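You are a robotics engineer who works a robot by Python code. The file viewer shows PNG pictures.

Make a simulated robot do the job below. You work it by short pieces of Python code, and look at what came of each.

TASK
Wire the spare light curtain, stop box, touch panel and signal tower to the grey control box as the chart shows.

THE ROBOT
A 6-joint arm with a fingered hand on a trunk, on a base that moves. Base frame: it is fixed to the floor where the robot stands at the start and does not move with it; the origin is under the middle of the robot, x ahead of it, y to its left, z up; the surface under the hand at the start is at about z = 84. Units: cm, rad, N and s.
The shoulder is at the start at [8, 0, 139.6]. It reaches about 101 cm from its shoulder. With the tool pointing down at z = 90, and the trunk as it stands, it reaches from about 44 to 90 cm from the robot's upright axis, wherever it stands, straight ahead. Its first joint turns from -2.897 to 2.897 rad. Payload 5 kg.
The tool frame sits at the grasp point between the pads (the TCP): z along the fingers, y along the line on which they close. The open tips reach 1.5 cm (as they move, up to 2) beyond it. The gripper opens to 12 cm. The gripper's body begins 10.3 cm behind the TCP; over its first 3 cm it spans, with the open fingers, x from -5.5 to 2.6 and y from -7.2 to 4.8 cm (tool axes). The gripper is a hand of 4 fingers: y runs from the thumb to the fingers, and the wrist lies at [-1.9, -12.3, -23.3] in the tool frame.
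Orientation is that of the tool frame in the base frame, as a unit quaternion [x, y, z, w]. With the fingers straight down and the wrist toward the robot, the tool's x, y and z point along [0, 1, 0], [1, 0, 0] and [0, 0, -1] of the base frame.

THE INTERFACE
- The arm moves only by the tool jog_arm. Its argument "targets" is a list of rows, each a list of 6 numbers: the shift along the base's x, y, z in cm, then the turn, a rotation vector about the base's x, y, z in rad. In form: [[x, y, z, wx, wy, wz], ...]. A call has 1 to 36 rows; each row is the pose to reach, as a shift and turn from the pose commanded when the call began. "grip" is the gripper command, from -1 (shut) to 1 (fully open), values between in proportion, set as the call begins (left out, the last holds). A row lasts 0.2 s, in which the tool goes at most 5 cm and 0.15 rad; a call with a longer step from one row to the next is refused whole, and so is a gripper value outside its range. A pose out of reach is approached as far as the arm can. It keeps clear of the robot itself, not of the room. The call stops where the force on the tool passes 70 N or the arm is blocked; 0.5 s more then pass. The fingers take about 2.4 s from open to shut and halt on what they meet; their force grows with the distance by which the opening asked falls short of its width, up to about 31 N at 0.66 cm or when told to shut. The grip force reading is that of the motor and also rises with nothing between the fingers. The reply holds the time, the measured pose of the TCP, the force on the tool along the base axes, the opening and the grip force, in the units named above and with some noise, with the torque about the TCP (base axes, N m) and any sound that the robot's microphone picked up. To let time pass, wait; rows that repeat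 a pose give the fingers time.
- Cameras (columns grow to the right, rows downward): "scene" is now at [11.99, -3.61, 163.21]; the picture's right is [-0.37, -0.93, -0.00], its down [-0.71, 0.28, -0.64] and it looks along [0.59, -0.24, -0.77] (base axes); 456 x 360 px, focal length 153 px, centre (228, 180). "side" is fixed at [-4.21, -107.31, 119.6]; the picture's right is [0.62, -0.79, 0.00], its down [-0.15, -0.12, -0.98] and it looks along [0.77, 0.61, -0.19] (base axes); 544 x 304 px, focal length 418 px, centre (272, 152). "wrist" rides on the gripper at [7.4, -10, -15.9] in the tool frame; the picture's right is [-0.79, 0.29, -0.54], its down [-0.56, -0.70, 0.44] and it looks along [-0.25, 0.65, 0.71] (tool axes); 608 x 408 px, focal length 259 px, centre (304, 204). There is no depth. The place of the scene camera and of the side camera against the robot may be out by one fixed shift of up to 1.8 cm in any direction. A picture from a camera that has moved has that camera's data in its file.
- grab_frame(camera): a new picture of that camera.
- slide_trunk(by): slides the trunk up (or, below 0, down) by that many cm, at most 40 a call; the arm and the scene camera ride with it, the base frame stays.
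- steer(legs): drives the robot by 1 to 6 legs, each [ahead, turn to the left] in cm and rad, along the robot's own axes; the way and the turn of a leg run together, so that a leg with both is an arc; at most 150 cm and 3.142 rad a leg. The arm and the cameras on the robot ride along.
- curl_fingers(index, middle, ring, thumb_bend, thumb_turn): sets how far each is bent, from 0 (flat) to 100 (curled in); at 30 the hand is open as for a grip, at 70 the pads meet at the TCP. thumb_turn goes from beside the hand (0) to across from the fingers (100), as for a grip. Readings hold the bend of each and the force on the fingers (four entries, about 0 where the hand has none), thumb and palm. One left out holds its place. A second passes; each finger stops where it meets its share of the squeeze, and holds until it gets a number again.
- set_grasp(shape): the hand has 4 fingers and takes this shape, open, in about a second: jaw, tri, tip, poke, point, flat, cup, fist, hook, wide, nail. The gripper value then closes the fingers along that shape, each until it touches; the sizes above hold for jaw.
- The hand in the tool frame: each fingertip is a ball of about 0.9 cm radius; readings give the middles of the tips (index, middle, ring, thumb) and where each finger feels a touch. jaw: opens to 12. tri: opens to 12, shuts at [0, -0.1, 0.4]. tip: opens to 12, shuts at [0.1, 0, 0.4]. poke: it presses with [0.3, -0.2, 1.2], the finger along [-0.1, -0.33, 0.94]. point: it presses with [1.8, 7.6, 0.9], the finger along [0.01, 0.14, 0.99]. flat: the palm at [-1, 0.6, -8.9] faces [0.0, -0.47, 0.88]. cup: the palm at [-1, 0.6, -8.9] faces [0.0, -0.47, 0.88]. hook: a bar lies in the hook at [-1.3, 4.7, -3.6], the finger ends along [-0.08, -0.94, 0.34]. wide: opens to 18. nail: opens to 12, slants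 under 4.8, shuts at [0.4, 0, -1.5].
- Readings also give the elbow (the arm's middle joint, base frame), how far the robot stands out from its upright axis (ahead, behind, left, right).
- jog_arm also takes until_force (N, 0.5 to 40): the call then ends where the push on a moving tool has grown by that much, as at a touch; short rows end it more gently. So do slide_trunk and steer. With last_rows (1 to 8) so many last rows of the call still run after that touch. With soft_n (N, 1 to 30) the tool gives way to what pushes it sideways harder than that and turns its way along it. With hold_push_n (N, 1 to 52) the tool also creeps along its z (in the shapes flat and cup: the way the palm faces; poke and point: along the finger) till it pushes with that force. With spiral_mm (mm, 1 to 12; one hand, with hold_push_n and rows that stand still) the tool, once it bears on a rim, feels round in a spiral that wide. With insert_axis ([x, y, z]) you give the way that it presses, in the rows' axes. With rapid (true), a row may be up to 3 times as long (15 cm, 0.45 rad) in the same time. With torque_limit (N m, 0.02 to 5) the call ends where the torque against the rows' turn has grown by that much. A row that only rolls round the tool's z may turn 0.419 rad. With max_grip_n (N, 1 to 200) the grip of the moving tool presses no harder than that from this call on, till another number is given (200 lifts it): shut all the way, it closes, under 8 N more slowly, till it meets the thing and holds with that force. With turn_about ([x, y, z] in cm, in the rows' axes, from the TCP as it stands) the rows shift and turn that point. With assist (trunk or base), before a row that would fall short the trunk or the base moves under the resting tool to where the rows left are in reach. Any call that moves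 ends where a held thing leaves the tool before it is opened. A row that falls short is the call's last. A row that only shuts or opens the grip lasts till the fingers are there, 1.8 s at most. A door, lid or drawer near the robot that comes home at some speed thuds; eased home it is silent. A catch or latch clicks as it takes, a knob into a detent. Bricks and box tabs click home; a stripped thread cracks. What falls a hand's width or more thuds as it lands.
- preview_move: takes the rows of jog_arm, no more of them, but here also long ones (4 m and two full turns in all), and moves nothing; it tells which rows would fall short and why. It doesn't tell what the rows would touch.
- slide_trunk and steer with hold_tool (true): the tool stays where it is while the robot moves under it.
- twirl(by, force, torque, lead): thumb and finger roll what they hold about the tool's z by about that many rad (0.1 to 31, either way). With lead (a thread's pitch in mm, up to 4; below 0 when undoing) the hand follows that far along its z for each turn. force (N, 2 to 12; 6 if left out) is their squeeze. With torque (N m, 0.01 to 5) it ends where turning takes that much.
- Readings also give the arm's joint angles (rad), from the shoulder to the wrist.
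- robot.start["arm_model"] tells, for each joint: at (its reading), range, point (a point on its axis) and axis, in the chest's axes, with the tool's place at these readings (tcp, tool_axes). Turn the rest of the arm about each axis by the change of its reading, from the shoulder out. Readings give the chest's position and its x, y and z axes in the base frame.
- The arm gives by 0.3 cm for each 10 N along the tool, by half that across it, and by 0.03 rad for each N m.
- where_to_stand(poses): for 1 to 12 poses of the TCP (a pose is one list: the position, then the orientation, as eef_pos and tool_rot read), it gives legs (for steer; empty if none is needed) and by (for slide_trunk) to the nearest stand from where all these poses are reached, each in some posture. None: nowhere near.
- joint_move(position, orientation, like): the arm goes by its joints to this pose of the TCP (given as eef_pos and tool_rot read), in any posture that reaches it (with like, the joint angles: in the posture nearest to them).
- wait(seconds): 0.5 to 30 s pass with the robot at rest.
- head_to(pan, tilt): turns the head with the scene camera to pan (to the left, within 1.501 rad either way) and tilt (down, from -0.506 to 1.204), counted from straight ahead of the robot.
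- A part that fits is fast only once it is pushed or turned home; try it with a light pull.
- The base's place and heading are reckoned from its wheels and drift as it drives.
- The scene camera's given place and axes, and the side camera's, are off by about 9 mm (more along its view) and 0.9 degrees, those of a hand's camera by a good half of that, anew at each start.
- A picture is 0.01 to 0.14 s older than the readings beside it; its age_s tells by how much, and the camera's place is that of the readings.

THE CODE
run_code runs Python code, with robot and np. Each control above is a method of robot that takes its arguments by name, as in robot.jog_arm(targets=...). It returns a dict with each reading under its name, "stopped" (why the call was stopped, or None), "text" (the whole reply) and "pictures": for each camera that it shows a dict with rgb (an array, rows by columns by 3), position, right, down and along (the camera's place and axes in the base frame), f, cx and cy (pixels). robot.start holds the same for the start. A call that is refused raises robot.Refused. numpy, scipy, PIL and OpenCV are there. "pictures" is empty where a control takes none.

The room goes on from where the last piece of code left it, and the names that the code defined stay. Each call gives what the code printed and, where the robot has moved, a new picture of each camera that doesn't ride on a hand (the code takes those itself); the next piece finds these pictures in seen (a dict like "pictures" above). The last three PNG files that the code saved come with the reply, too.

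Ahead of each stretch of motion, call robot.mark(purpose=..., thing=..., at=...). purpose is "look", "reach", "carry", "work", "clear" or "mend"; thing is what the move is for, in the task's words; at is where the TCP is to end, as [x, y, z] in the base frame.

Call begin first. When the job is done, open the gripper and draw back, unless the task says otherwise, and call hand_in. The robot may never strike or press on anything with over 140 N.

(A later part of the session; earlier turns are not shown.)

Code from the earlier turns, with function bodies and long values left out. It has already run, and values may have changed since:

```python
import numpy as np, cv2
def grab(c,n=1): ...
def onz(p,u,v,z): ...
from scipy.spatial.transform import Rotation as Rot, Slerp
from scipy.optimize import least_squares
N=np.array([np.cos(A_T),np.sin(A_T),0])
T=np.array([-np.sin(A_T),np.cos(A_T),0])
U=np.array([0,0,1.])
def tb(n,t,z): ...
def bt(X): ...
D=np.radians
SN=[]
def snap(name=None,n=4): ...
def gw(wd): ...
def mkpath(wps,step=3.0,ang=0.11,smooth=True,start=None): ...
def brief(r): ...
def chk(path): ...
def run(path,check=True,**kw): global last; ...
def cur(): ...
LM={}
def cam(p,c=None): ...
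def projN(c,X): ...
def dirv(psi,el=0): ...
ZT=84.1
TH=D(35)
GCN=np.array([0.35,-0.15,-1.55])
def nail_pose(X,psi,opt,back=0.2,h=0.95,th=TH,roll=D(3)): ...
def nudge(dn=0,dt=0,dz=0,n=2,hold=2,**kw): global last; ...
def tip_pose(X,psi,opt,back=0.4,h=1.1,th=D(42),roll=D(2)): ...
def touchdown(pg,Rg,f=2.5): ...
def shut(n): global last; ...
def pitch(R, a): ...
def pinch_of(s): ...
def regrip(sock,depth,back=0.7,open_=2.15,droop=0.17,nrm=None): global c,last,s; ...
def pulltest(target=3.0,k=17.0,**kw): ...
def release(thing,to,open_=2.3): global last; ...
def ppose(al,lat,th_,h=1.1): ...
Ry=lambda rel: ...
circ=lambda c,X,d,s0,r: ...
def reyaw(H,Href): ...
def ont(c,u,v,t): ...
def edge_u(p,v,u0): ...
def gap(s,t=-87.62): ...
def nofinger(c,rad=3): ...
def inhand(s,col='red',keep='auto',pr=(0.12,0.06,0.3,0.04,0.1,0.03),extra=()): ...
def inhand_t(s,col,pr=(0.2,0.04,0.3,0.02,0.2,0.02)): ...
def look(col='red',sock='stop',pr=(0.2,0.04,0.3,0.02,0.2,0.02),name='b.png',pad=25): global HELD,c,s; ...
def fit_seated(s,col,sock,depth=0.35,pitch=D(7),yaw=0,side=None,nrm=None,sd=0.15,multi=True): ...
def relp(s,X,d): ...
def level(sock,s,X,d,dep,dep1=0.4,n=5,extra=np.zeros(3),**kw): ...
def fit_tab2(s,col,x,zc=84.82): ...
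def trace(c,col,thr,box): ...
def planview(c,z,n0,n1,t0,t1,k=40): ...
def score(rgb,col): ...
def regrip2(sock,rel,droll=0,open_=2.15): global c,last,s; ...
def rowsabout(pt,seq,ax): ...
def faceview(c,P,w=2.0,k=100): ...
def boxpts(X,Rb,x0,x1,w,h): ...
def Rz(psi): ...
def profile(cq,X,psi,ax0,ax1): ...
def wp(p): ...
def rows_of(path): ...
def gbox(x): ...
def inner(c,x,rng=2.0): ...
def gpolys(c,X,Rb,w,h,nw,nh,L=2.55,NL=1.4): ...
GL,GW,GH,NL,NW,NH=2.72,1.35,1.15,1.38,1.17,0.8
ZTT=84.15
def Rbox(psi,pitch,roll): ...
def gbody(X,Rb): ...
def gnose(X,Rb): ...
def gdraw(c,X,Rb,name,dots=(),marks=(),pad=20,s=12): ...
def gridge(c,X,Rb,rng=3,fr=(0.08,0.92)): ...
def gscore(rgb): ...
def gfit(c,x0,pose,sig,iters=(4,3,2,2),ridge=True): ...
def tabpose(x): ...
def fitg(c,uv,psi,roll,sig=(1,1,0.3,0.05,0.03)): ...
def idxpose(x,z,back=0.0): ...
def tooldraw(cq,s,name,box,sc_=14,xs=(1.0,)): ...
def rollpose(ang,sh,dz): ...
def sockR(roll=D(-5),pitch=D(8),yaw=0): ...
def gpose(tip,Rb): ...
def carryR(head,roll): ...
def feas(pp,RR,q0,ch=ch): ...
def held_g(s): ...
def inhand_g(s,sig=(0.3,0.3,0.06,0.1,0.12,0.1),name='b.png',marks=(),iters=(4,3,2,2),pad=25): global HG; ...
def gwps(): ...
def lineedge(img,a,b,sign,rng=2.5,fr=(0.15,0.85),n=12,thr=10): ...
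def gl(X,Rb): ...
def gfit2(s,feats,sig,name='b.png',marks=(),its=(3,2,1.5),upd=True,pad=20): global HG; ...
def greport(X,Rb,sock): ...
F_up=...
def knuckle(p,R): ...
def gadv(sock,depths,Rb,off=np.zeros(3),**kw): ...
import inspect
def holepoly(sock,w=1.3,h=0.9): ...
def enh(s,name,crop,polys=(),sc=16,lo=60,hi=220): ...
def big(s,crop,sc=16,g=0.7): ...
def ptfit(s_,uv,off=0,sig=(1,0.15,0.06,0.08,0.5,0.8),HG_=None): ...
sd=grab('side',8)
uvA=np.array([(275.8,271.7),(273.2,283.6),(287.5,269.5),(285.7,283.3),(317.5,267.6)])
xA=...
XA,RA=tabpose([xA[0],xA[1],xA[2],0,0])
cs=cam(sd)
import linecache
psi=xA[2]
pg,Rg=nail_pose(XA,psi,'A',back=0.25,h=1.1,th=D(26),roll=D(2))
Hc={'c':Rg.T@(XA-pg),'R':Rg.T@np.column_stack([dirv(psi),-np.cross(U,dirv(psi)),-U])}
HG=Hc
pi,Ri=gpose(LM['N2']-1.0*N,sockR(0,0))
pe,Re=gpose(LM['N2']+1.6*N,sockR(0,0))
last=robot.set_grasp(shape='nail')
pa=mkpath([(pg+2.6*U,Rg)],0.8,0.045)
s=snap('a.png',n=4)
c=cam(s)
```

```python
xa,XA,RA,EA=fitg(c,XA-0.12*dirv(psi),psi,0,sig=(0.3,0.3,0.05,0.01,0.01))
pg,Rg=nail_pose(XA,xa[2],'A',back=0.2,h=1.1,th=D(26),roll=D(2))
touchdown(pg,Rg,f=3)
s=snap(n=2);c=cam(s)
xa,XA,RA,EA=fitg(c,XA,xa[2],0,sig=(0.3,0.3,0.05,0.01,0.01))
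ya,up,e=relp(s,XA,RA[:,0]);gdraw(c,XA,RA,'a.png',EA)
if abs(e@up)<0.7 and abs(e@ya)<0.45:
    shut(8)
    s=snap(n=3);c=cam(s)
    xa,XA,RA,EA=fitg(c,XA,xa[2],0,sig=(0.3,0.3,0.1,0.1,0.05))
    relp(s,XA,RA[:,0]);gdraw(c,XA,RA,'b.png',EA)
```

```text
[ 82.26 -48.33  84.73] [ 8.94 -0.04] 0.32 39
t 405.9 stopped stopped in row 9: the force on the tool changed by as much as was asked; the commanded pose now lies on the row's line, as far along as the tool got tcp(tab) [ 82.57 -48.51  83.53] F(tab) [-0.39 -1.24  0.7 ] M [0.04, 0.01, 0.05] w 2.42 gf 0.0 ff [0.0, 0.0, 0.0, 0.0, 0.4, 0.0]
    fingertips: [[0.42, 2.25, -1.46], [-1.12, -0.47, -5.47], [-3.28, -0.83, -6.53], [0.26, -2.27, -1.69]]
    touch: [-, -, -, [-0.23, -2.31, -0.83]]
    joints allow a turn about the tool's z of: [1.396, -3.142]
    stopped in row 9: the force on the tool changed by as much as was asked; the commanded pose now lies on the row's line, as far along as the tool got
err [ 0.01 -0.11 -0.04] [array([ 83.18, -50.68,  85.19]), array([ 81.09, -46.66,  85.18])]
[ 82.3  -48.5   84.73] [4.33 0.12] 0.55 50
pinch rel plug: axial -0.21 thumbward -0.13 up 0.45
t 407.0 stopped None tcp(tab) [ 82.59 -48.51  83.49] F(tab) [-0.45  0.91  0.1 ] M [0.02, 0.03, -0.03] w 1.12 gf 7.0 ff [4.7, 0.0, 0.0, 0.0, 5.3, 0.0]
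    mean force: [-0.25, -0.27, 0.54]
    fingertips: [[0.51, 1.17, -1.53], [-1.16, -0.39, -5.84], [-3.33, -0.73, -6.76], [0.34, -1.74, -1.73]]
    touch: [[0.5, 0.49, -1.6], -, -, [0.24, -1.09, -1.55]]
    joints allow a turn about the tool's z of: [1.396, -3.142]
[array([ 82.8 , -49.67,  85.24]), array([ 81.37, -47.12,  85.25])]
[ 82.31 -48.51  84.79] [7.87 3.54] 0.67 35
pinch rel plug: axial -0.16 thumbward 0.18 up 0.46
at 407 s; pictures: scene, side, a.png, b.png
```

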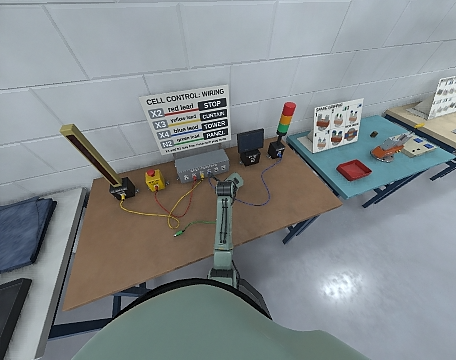

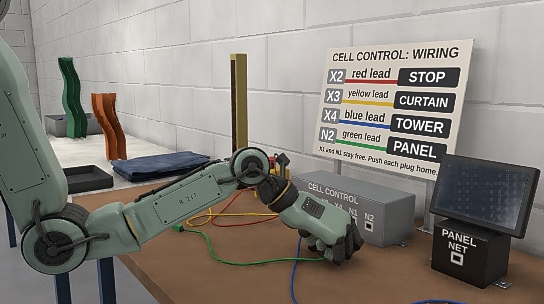

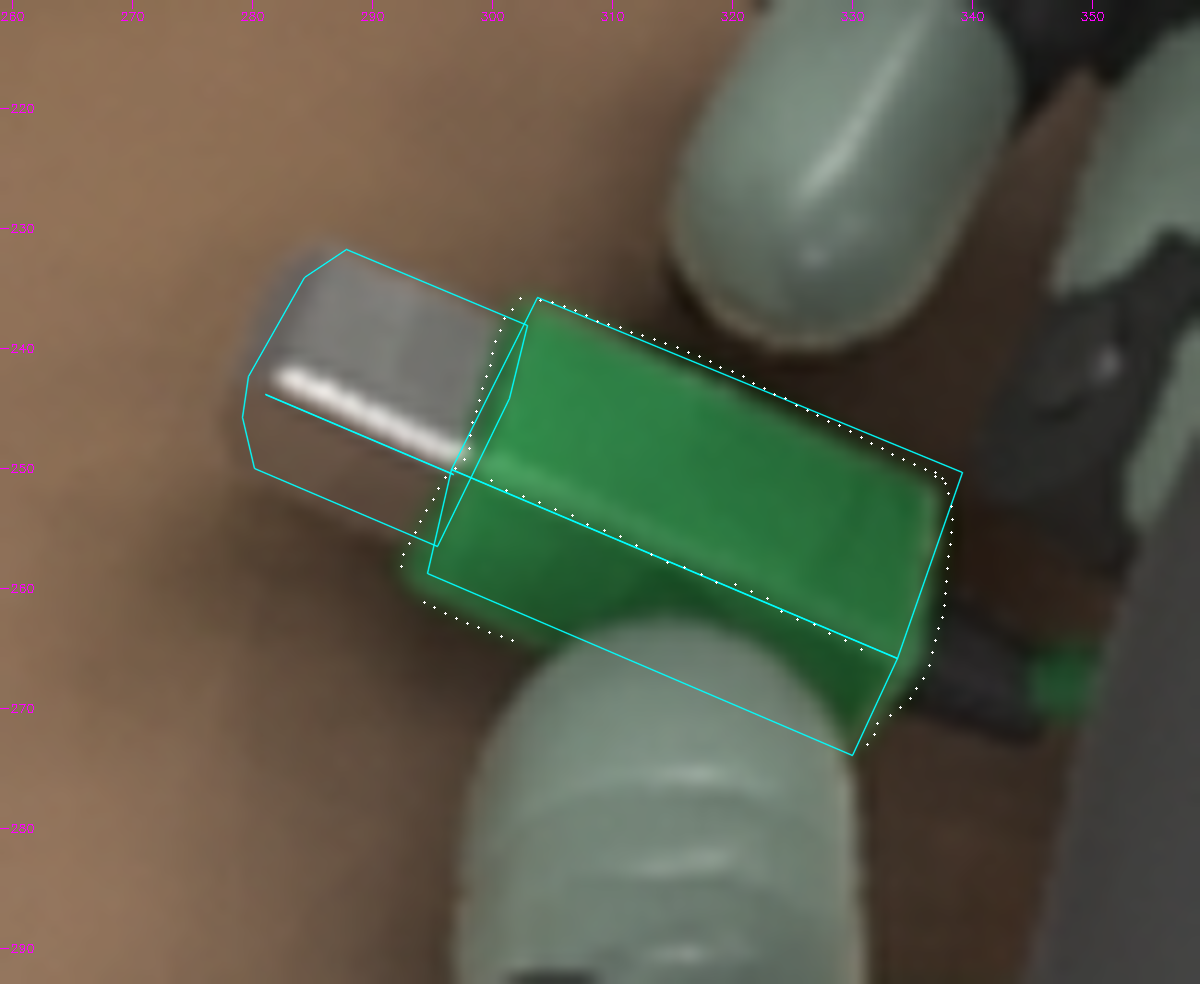

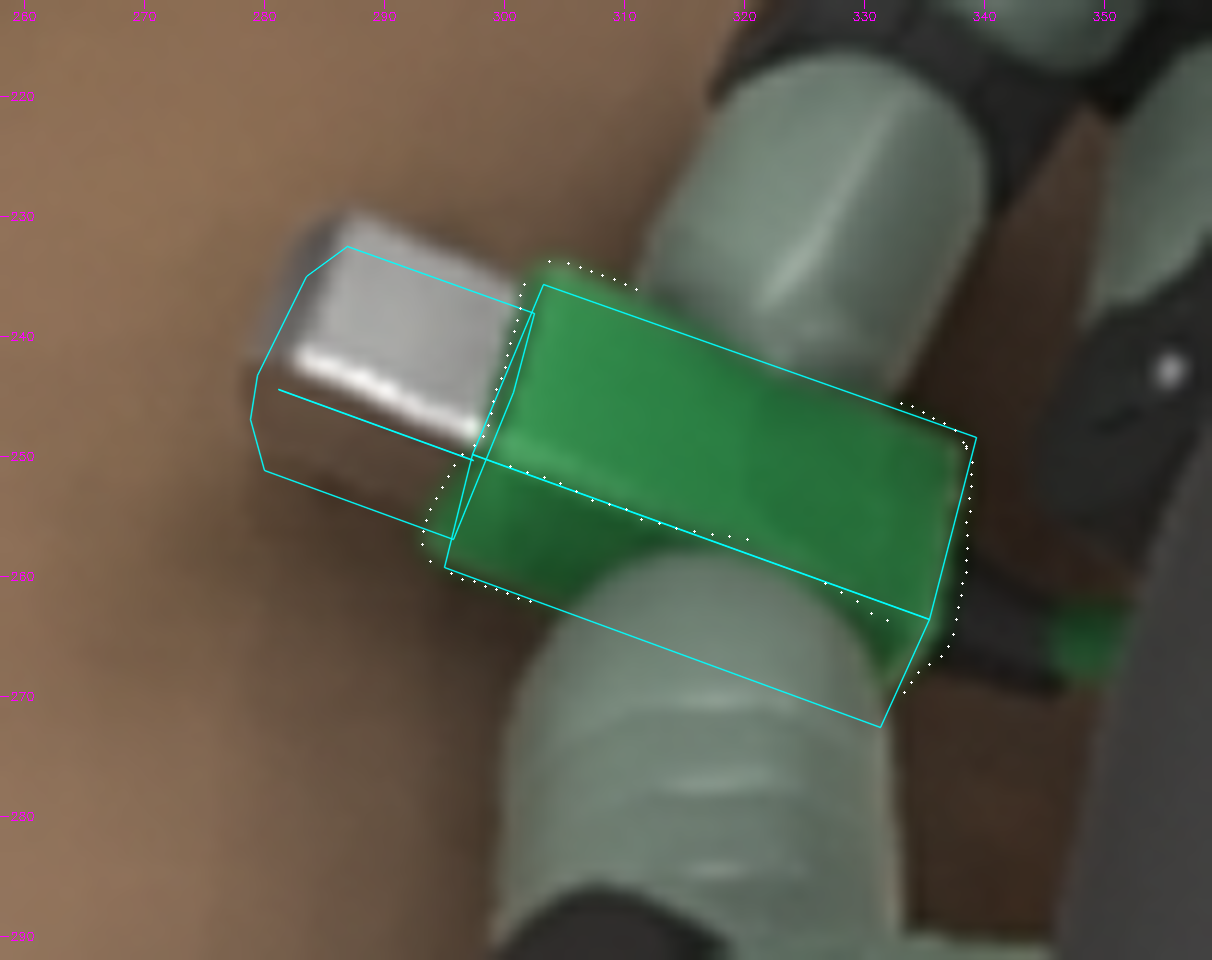

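```python
def pose6(x): return np.array(x[:3]),Rbox(x[3],x[4],x[5])
def fit6(s,x0,sig,name='b.png',marks=(),iters=(4,3,2,2)):
    c=cam(s);x,Es,e,n_=gfit(c,np.array(x0),pose6,np.array(sig),iters=iters)
    X,Rb=pose6(x);print(bt(X),'head %.1f nose-up %.1f roll %.1f'%(np.degrees(x[3])+15.1,*np.degrees(x[4:6])),'%.2f'%e,n_);relp(s,X,Rb[:,0])
    if name: gdraw(c,X,Rb,name,Es,marks=marks)
    return x,X,Rb
s=snap(n=8);c=cam(s)
x6,X,Rb=fit6(s,np.r_[XA+0.3*U,xa[2],D(14),0],[0.4,0.4,0.4,0.2,0.3,0.2])
print(Rb, 'touch in plug',[Rb.T@(s['tcp']+s['R']@np.array(last['touch'][i])-X) for i in (0,3)])
sd=grab('side',8);cs=cam(sd);gdraw(cs,X,Rb,'a.png',pad=22,s=16)
```

```text
[ 82.17 -48.16  85.39] head 26.6 nose-up 9.0 roll 2.1 0.40 53
pinch rel plug: axial -0.21 thumbward -0.17 up -0.12
[[ 0.97 -0.21 -0.15]
 [ 0.2   0.98 -0.07]
 [ 0.16  0.04  0.99]] touch in plug [array([-0.15, -0.95, -0.06]), array([-0.33,  0.62, -0.3 ])]
at 407 s; pictures: b.png, a.png
```

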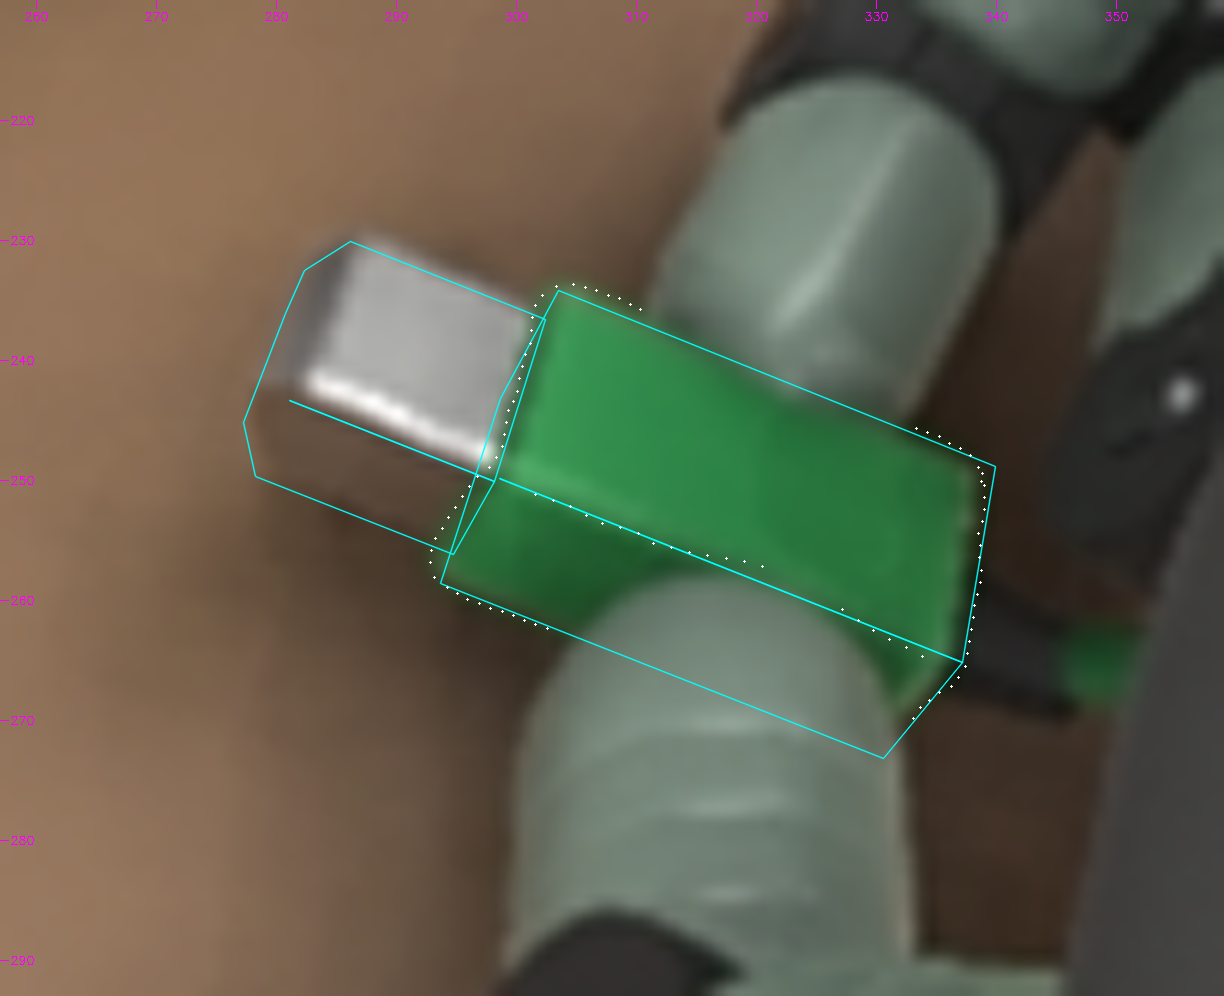

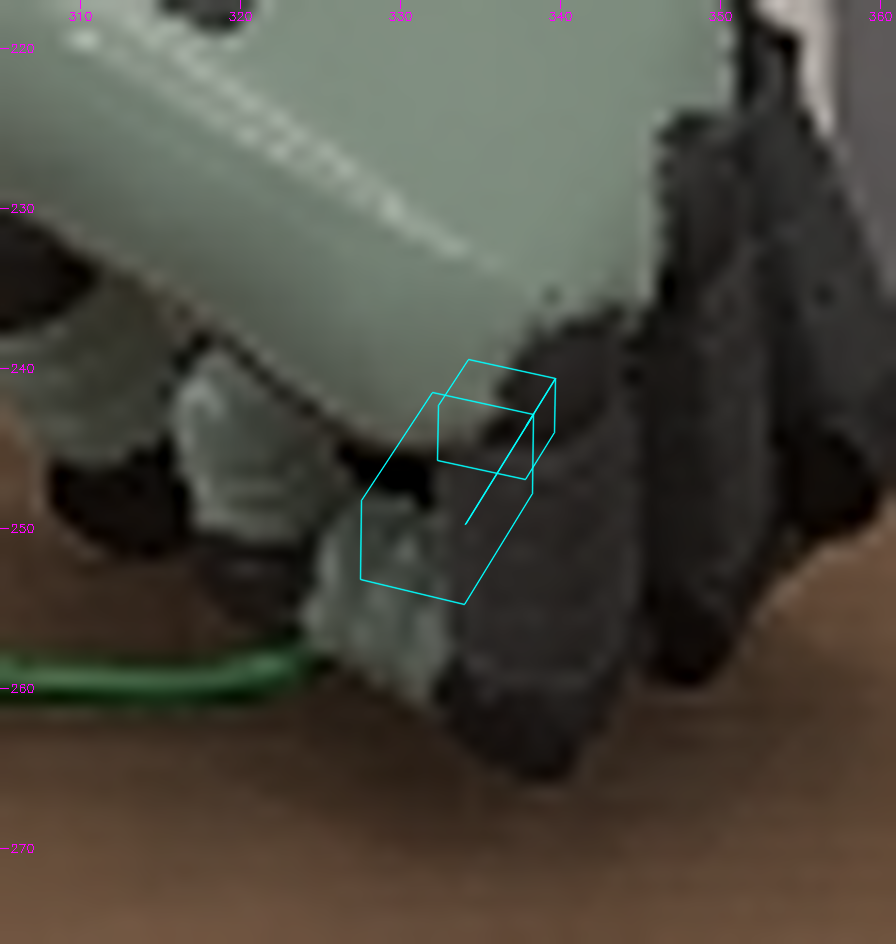

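```python
def fit7(s,X0,Rb0,sig=(0.3,0.08,0.3,0.06,0.25,0.06),name='b.png',marks=(),iters=(4,3,2,2),upd=True):
    # pose as a change about the plug's own axes (axis, wide, normal); wide shift is held by the fingers
    global HG
    c=cam(s);pose=lambda x:(X0+Rb0@x[:3],Rb0@Rot.from_rotvec(x[3:]).as_matrix())
    x,Es,e,n_=gfit(c,np.zeros(6),pose,np.array(sig),iters=iters)
    X,Rb=pose(x);print('shift',x[:3],'turn',np.degrees(x[3:]),'%.2f'%e,n_)
    print('touch in plug',[Rb.T@(s['tcp']+s['R']@np.array(last['touch'][i])-X) for i in (0,3) if last['touch'][i] is not None],'pinch',Rb.T@(pinch_of(s)-X))
    if name: gdraw(c,X,Rb,name,Es,marks=marks)
    if upd: HG={'c':s['R'].T@(X-s['tcp']),'R':s['R'].T@Rb}
    return X,Rb
ray=(X-c['position'])/np.linalg.norm(X-c['position'])
X0=X+0.33*ray;Rb0=Rbox(D(24.5-15.1),D(13),D(0))@np.diag([1,-1,-1])
X,Rb=fit7(s,X0,Rb0,sig=(0.3,0.03,0.3,0.06,0.25,0.06));print(bt(X),HG,np.degrees(np.arcsin(Rb[2,0])))
p,R=cur()
pi,Ri=gpose(LM['N2']-4.0*N,sockR(0,0));pe,Re=gpose(LM['N2']+1.6*N,sockR(0,0))
pa=mkpath([(p+1.2*U,R),(pi,Ri)],1.0,0.07)
t1=chk(pa+[(pe,Re)]);print(len(pa),t1,bt(pi))
if 'every' in t1:
    robot.mark(purpose="carry",thing="green lead, first plug to N2",at=list(map(float,pi)))
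    run(pa,max_grip_n=12)
    s=snap('a.png',n=4);c=cam(s)
    X,Rb=fit7(s,*held_g(s),sig=(0.3,0.03,0.3,0.06,0.25,0.06),name='c.png',marks=list(projN(c,holepoly('N2'))));greport(X,Rb,'N2')
```

```text
shift [-0.01 -0.01 -0.04] turn [ 1.24 -4.05 -2.29] 0.54 41
touch in plug [array([-0.09,  0.78, -0.15]), array([-0.27, -0.8 ,  0.05])] pinch [-0.14 -0.   -0.12]
[ 82.23 -48.32  85.15] {'c': array([ 0.53, -0.29, -1.48]), 'R': array([[ 0.96,  0.02, -0.29],
       [-0.04,  1.  , -0.05],
       [ 0.29,  0.06,  0.95]])} 8.962130176651868
10 every row is in reach [ 84.91 -49.48  86.59]
t 409.7 stopped None tcp(tab) [ 84.97 -49.44  86.43] F(tab) [0.16 0.56 0.1 ] M [0.02, -0.02, -0.03] w 0.85 gf 5.4 ff [5.3, 0.0, 0.1, 0.0, 5.5, 0.0]
    fingertips: [[0.45, 1.17, -1.49], [-1.04, -0.29, -6.76], [-3.35, -0.48, -7.71], [0.25, -1.79, -1.6]]
    touch: [[0.57, 0.46, -1.5], -, -, [0.23, -1.03, -1.55]]
    joints allow a turn about the tool's z of: [0.873, -3.491]
shift [-0.02 -0.    0.13] turn [1.21 1.87 0.96] 0.51 39
touch in plug [array([ 0.04,  0.75, -0.22]), array([-0.27, -0.74, -0.07])] pinch [-0.17 -0.02 -0.15]
tip-sock [-3.92  0.08 -0.02] yaw -1.0 nose-down -1.6 roll 1.0
at 410 s; pictures: scene, side, b.png, a.png, c.png
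```

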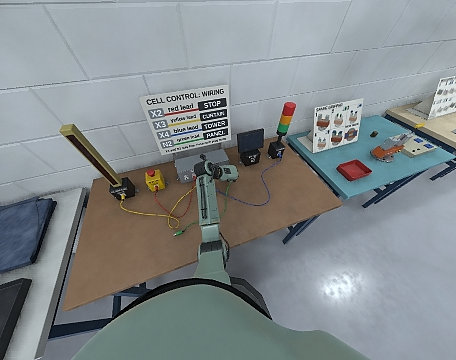

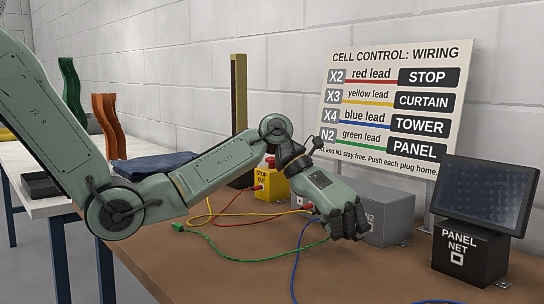

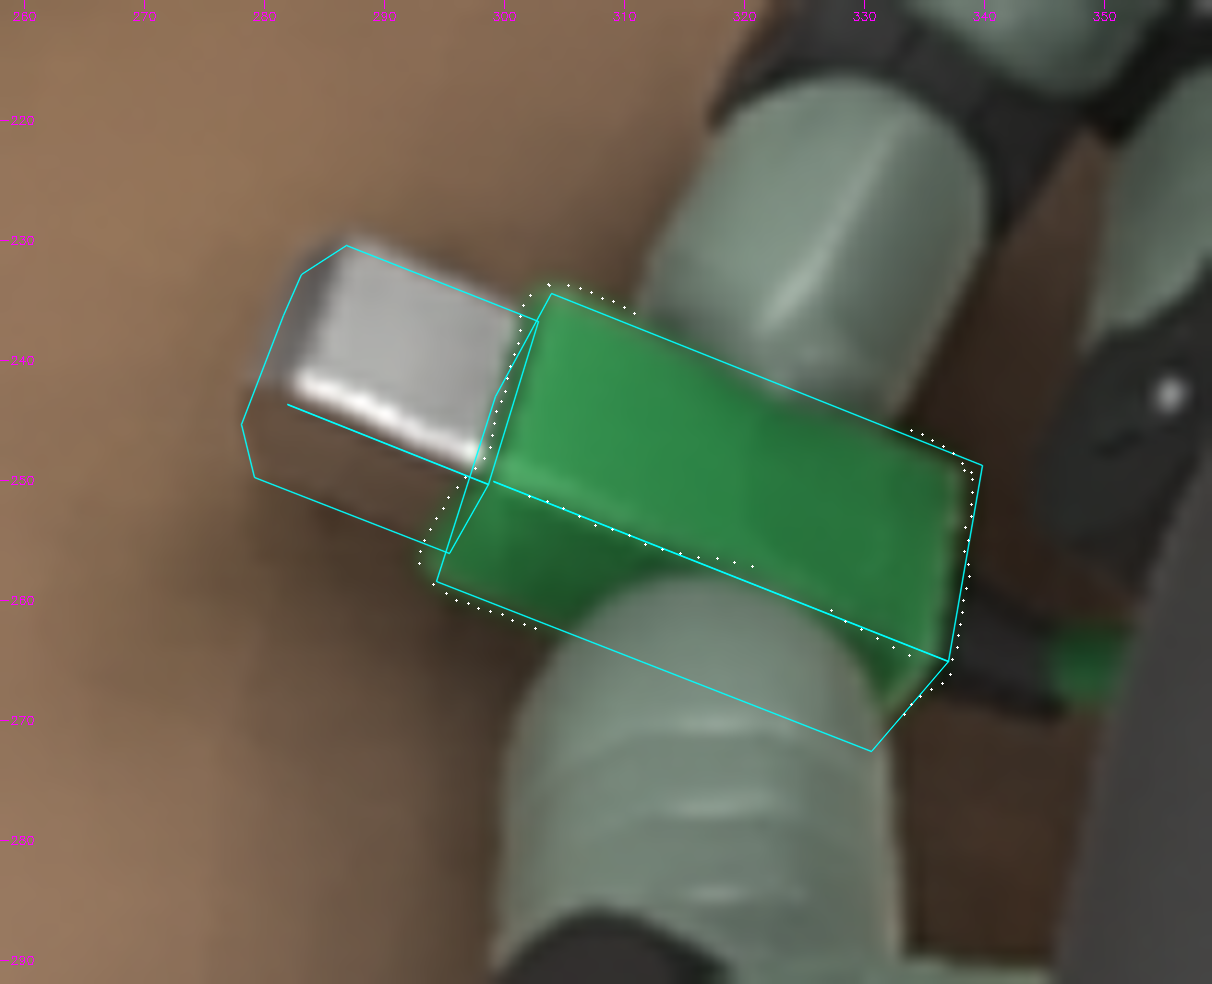

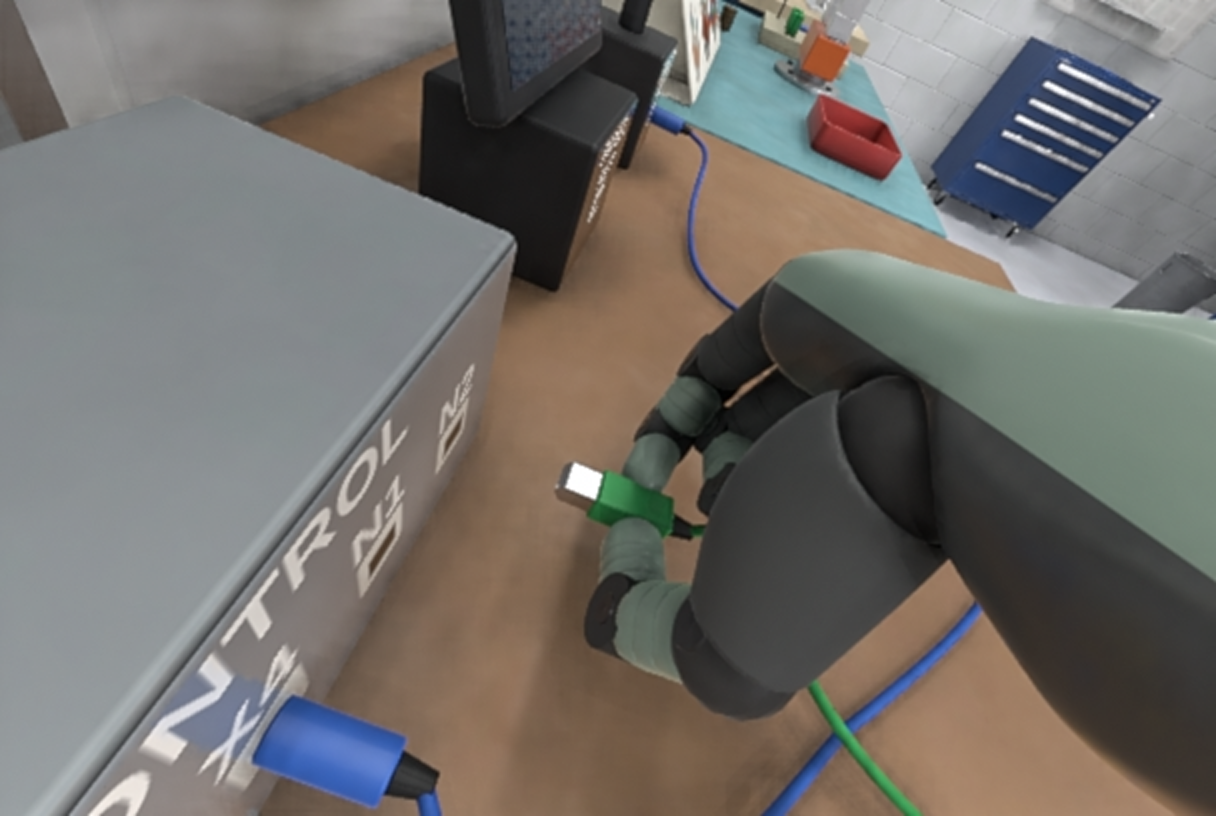

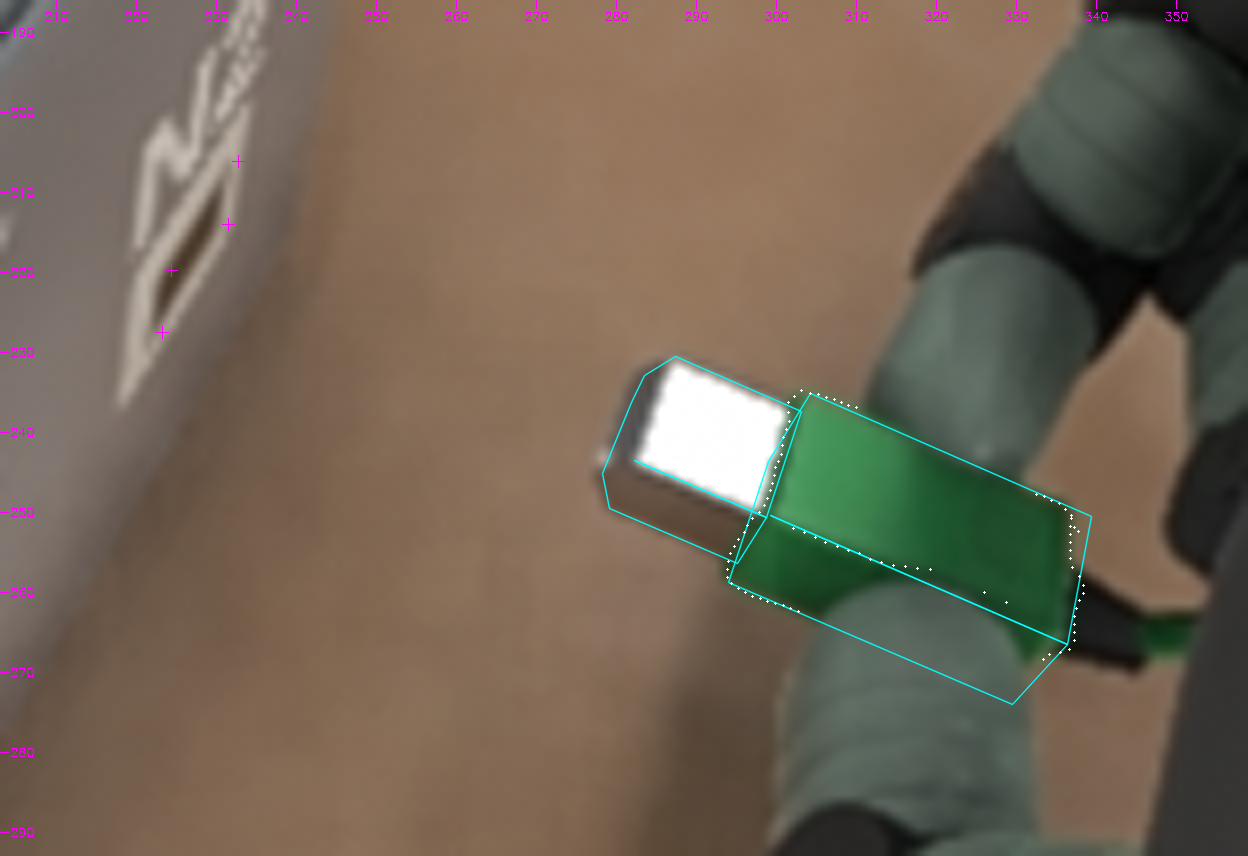

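```python
robot.mark(purpose="work",thing="green plug into N2",at=list(map(float,cur()[0]+5.2*N)))
seq=[0.6,1.4,2.2,2.9,3.35,3.6,3.78,3.92,4.05,4.2,4.4,4.6,4.8,5.0]
rows=[[*map(float,tb(a,0.02*min(1,a/3),-0.03*min(1,a/3))),0,0,0] for a in seq]
last=robot.jog_arm(targets=rows,until_force=2.5);brief(last)
s=snap('a.png',n=3);c=cam(s)
X,Rb=fit7(s,*held_g(s),sig=(0.3,0.03,0.3,0.06,0.25,0.06),name='c.png',marks=list(projN(c,holepoly('N2'))),upd=False);greport(X,Rb,'N2')
```

```text
t 412.8 stopped stopped in row 11: the force on the tool changed by as much as was asked; the commanded pose now lies on the row's line, as far along as the tool got tcp(tab) [ 88.94 -49.26  86.51] F(tab) [-1.95  0.3   0.  ] M [-0.02, -0.01, 0.03] w 0.86 gf 7.0 ff [6.1, 0.0, 0.0, 0.1, 6.3, 0.0]
    fingertips: [[0.57, 1.19, -1.59], [-1.11, -0.24, -6.88], [-3.35, -0.48, -7.71], [0.35, -1.89, -1.58]]
    touch: [[0.48, 0.55, -1.46], -, -, [0.3, -1.0, -1.45]]
    joints allow a turn about the tool's z of: [1.745, -4.189]
    stopped in row 11: the force on the tool changed by as much as was asked; the commanded pose now lies on the row's line, as far along as the tool got
shift [-0.   -0.   -0.04] turn [ 1.54 -1.39  0.39] 0.60 37
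touch in plug [array([-0.03,  0.84, -0.15]), array([-0.18, -0.7 ,  0.07])] pinch [-0.08 -0.07 -0.17]
tip-sock [ 0.01  0.14 -0.06] yaw -1.1 nose-down -0.3 roll 2.6
at 413 s; pictures: scene, side, a.png, c.png
```

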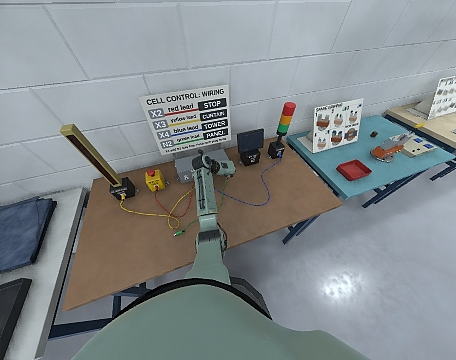

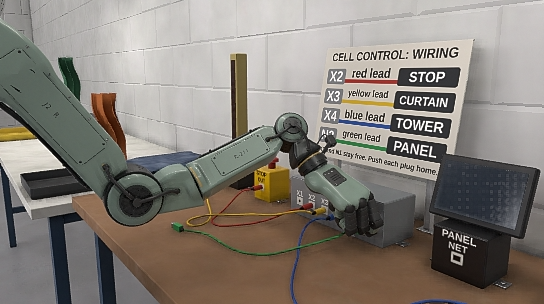

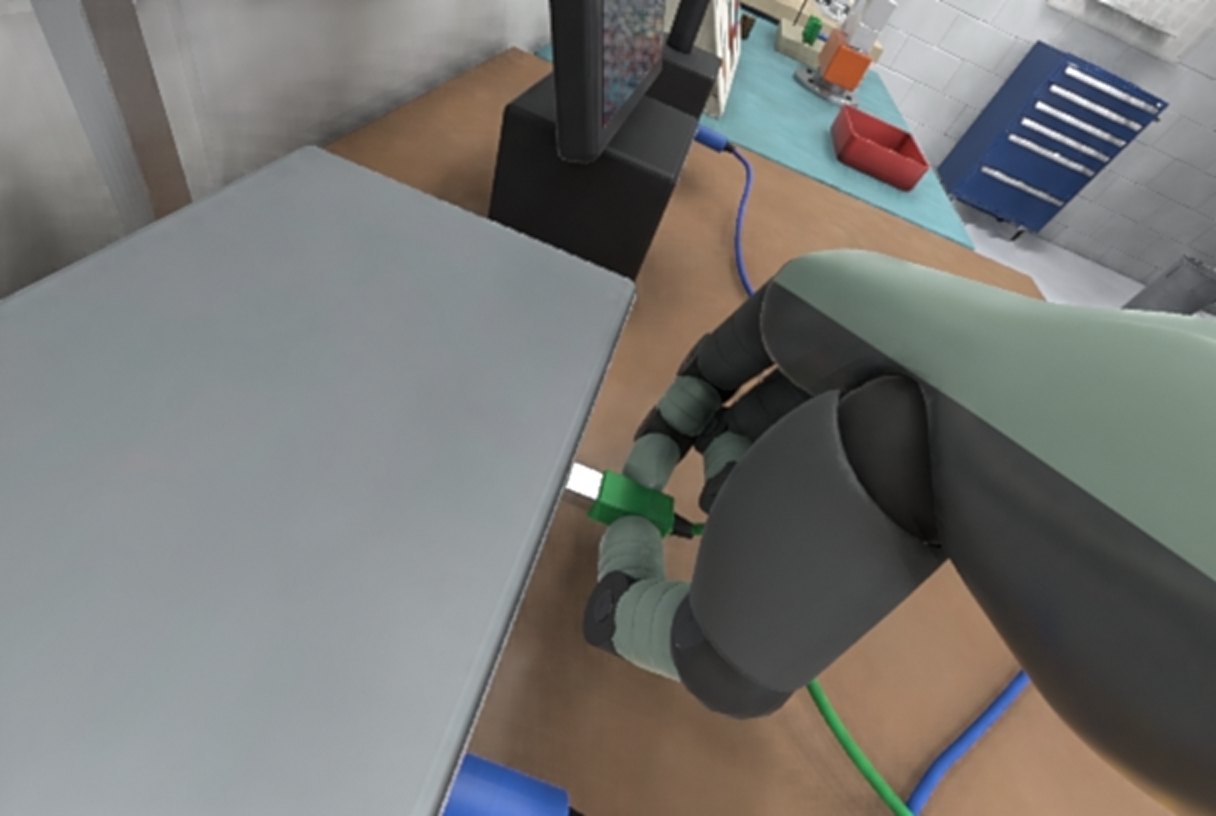

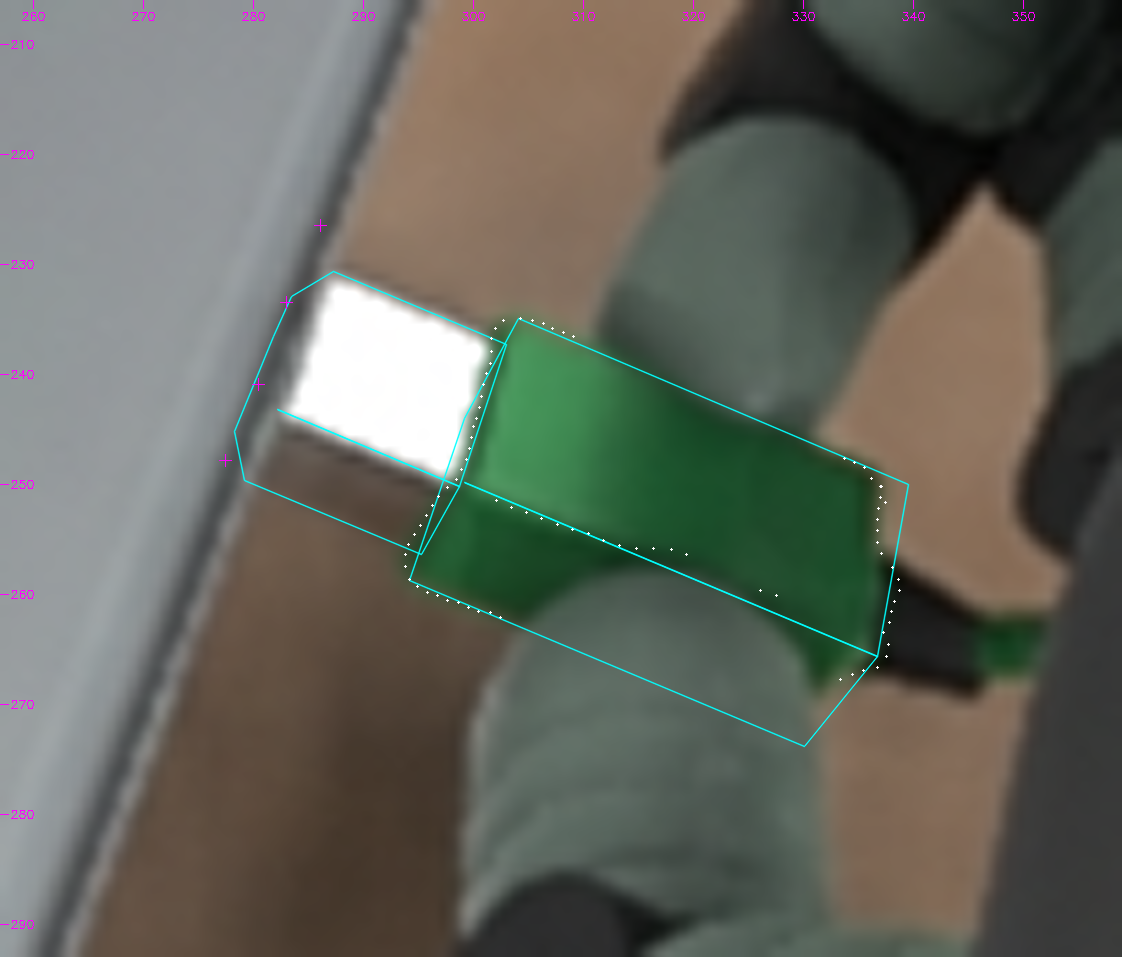

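```python
tipw=X+(GL/2+NL)*Rb[:,0]+tb(0,0.19,0.3);ta=list(map(float,tipw-cur()[0]))
rv=D(4)*T+D(-2)*U
seq=[(-0.15,0.1),(-0.28,0.55),(-0.25,1),(-0.12,1),(0.0,1),(0.12,1),(0.26,1),(0.42,1),(0.6,1),(0.8,1),(1.0,1)]
rows=[[*map(float,tb(a,-0.19*f,-0.22*f)),*map(float,rv*f)] for a,f in seq]
last=robot.jog_arm(targets=rows,until_force=4,turn_about=ta);brief(last)
s=snap(n=3);c=cam(s)
X,Rb=fit7(s,*held_g(s),sig=(0.3,0.03,0.3,0.06,0.25,0.06),name='c.png',marks=list(projN(c,holepoly('N2'))),upd=False);greport(X,Rb,'N2')
```

```text
t 414.9 stopped stopped in row 8: the force on the tool changed by as much as was asked; the commanded pose now lies on the row's line, as far along as the tool got tcp(tab) [ 88.97 -49.32  86.44] F(tab) [-0.82 -0.02  0.2 ] M [-0.02, -0.02, 0.01] w 0.86 gf 8.9 ff [8.3, 0.1, 0.0, 0.0, 8.2, 0.0]
    fingertips: [[0.46, 1.1, -1.43], [-1.1, -0.29, -6.98], [-3.35, -0.48, -7.71], [0.29, -1.74, -1.66]]
    touch: [[0.55, 0.51, -1.56], -, -, [0.23, -0.94, -1.56]]
    joints allow a turn about the tool's z of: [1.396, -3.665]
    stopped in row 8: the force on the tool changed by as much as was asked; the commanded pose now lies on the row's line, as far along as the tool got
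shift [-0.08  0.   -0.09] turn [1.34 0.6  2.13] 0.35 43
touch in plug [array([ 0.11,  0.78, -0.2 ]), array([-0.22, -0.64,  0.02])] pinch [-0.07 -0.03 -0.06]
tip-sock [ 0.13 -0.13 -0.22] yaw -5.4 nose-down 1.7 roll 2.2
at 415 s; pictures: scene, side, c.png
```

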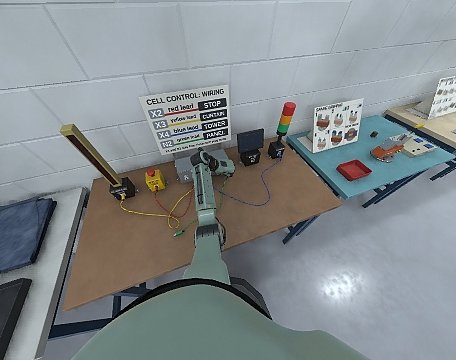

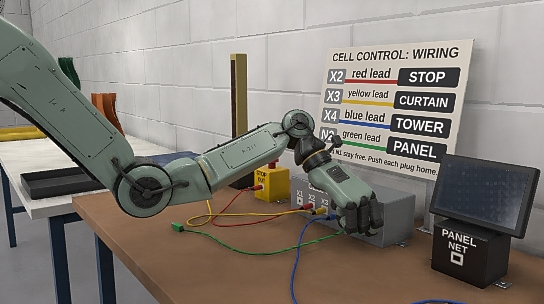

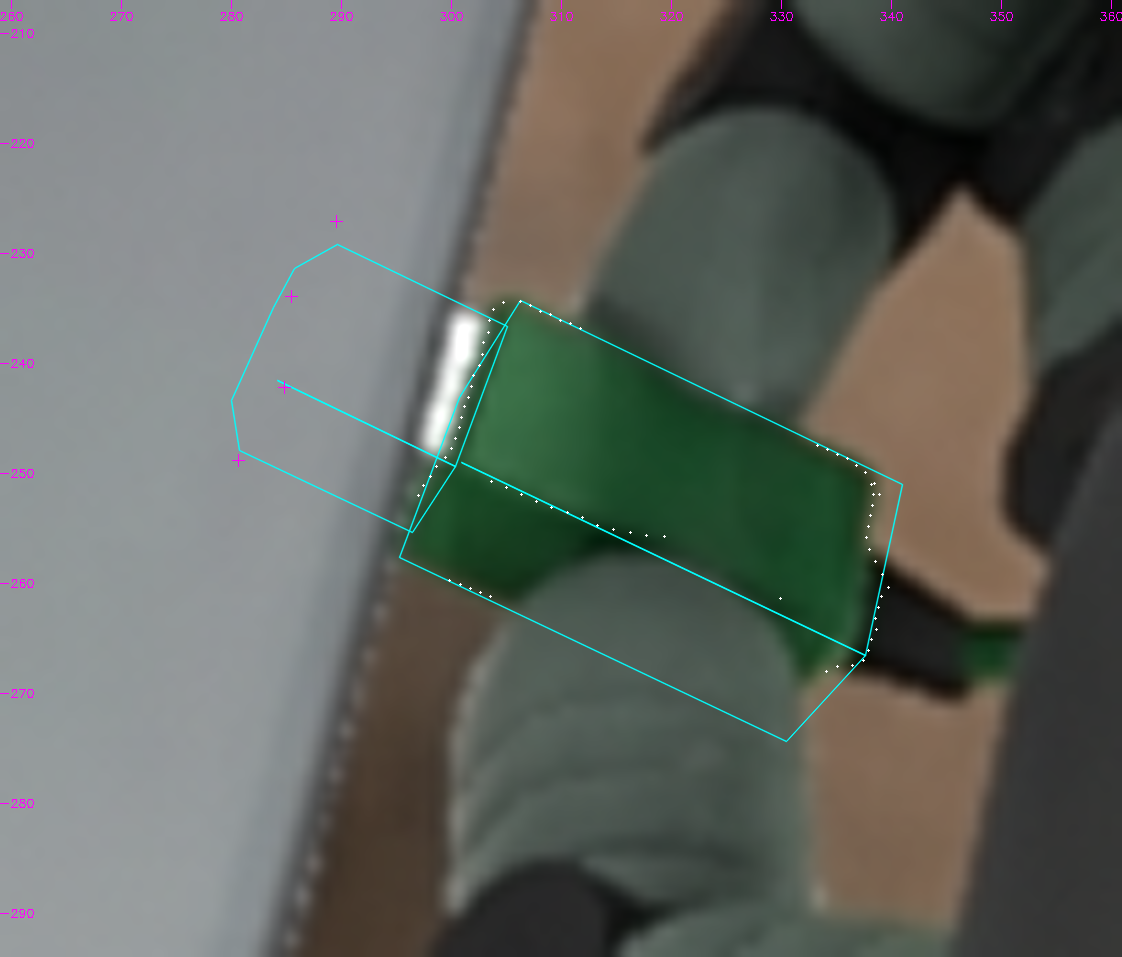

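```python
nudge(dn=0.25,dz=0.08,n=3,hold=4,max_grip_n=15)
s=snap(n=3);c=cam(s)
X,Rb=fit7(s,*held_g(s),sig=(0.3,0.03,0.3,0.06,0.25,0.06),name='c.png',marks=list(projN(c,holepoly('N2'))),upd=False);greport(X,Rb,'N2')
```

```text
t 416.4 stopped None tcp(tab) [ 89.03 -49.34  86.47] F(tab) [-4.29  0.91 -0.8 ] M [0.0, -0.1, -0.03] w 0.8 gf 14.6 ff [13.6, 0.1, 0.0, 0.1, 13.5, 0.1]
    mean force: [-4.14, 1.53, -0.25]
    fingertips: [[0.46, 1.1, -1.43], [-1.1, -0.29, -6.98], [-3.35, -0.48, -7.71], [0.19, -1.7, -1.71]]
    touch: [[0.55, 0.59, -1.48], -, -, [0.22, -0.94, -1.58]]
    joints allow a turn about the tool's z of: [1.396, -3.491]
    meanF(tab) [-4.4   0.4  -0.25]
shift [-0.13  0.   -0.09] turn [1.15 0.3  1.91] 0.40 40
touch in plug [array([ 0.19,  0.87, -0.13]), array([-0.18, -0.65,  0.  ])] pinch [-0.07 -0.01 -0.07]
tip-sock [ 0.03 -0.11 -0.04] yaw -5.2 nose-down 2.0 roll 2.1
at 416 s; pictures: scene, side, c.png
```

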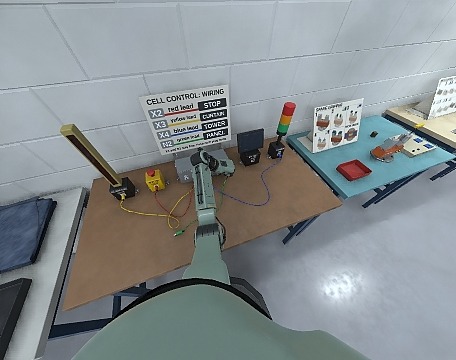

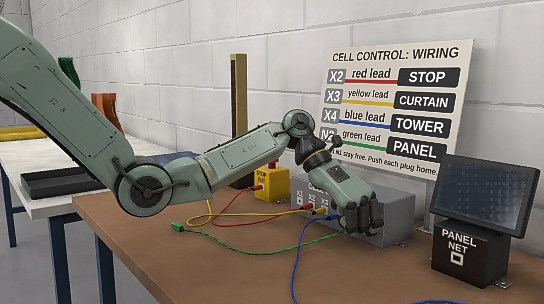

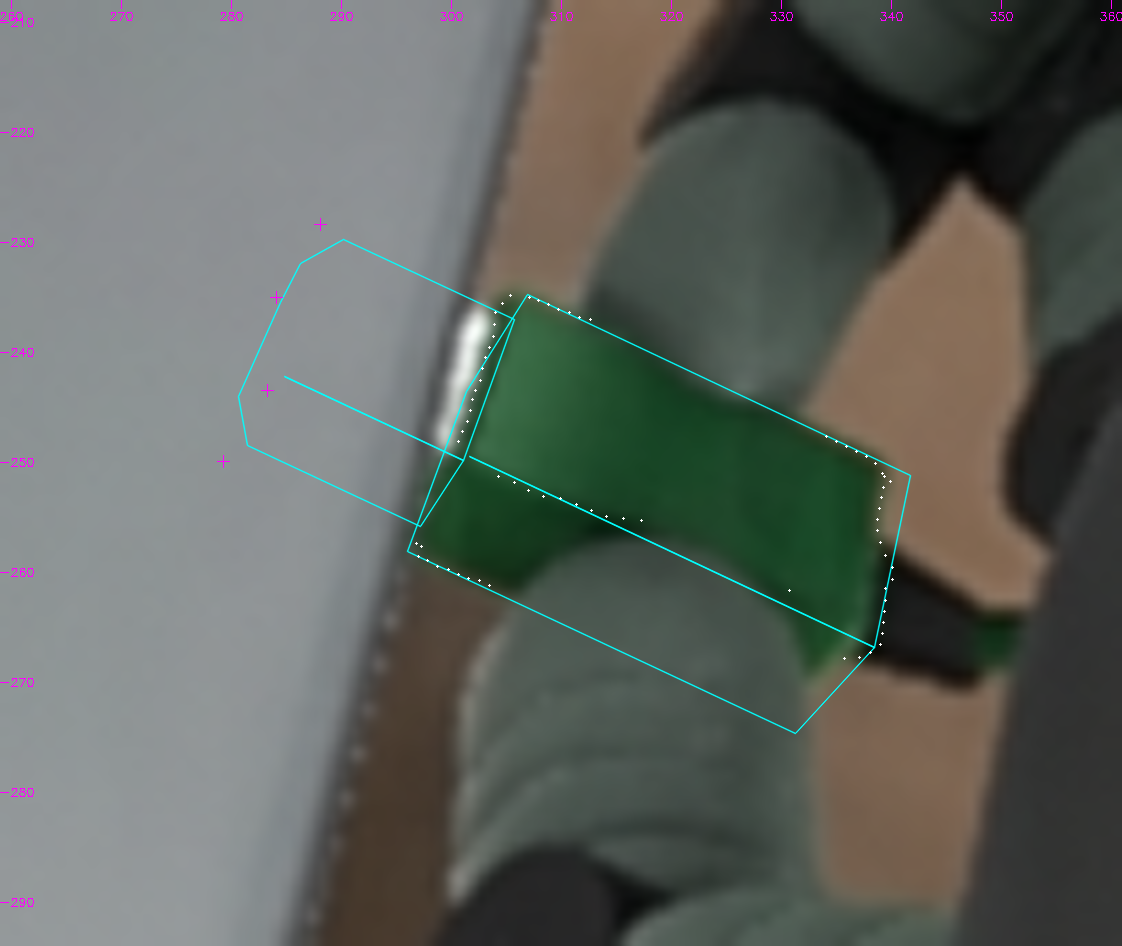

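```python
seq=[(-0.3,0),(-0.55,0),(-0.65,0.4),(-0.62,1),(-0.5,1),(-0.38,1),(-0.26,1),(-0.12,1),(0.05,1),(0.25,0.9),(0.45,0.7)]
last=robot.jog_arm(targets=[[*map(float,tb(a,0,-0.35*f)),0,0,0] for a,f in seq[:4]]);brief(last)
last=robot.jog_arm(targets=[[*map(float,tb(a+0.62,0,-0.35*(f-1))),0,0,0] for a,f in seq[4:]],until_force=3);brief(last)
s=snap(n=3);c=cam(s)
X,Rb=fit7(s,*held_g(s),sig=(0.3,0.03,0.3,0.06,0.25,0.06),name='c.png',marks=list(projN(c,holepoly('N2'))),upd=False);greport(X,Rb,'N2')
```

```text
t 417.5 stopped None tcp(tab) [ 88.43 -49.5   86.32] F(tab) [ 0.07  0.12 -1.2 ] M [0.0, -0.02, 0.02] w 0.79 gf 6.7 ff [7.5, 0.0, 0.0, 0.0, 7.5, 0.0]
    fingertips: [[0.54, 1.11, -1.48], [-1.1, -0.29, -6.98], [-3.32, -0.41, -7.71], [0.29, -1.87, -1.61]]
    touch: [[0.51, 0.51, -1.52], -, -, [0.37, -0.94, -1.58]]
    joints allow a turn about the tool's z of: [1.396, -3.665]
t 419.2 stopped stopped in row 6: the force on the tool changed by as much as was asked; the commanded pose now lies on the row's line, as far along as the tool got tcp(tab) [ 88.8  -49.52  86.02] F(tab) [-0.06 -0.53 -0.4 ] M [0.01, -0.01, -0.04] w 0.8 gf 9.4 ff [9.2, 0.1, 0.1, 0.0, 9.0, 0.0]
    fingertips: [[0.51, 1.11, -1.5], [-1.1, -0.29, -6.98], [-3.32, -0.41, -7.71], [0.33, -1.75, -1.7]]
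    touch: [[0.46, 0.52, -1.51], -, -, [0.34, -0.97, -1.59]]
    joints allow a turn about the tool's z of: [1.396, -3.665]
    stopped in row 6: the force on the tool changed by as much as was asked; the commanded pose now lies on the row's line, as far along as the tool got
shift [-0.09  0.   -0.06] turn [ 0.71 -0.04  1.07] 0.33 44
touch in plug [array([ 0.04,  0.81, -0.15]), array([-0.1 , -0.68, -0.07])] pinch [-0.02 -0.04 -0.16]
tip-sock [ 0.09 -0.19 -0.46] yaw -4.2 nose-down 2.3 roll 1.6
at 419 s; pictures: scene, side, c.png
```

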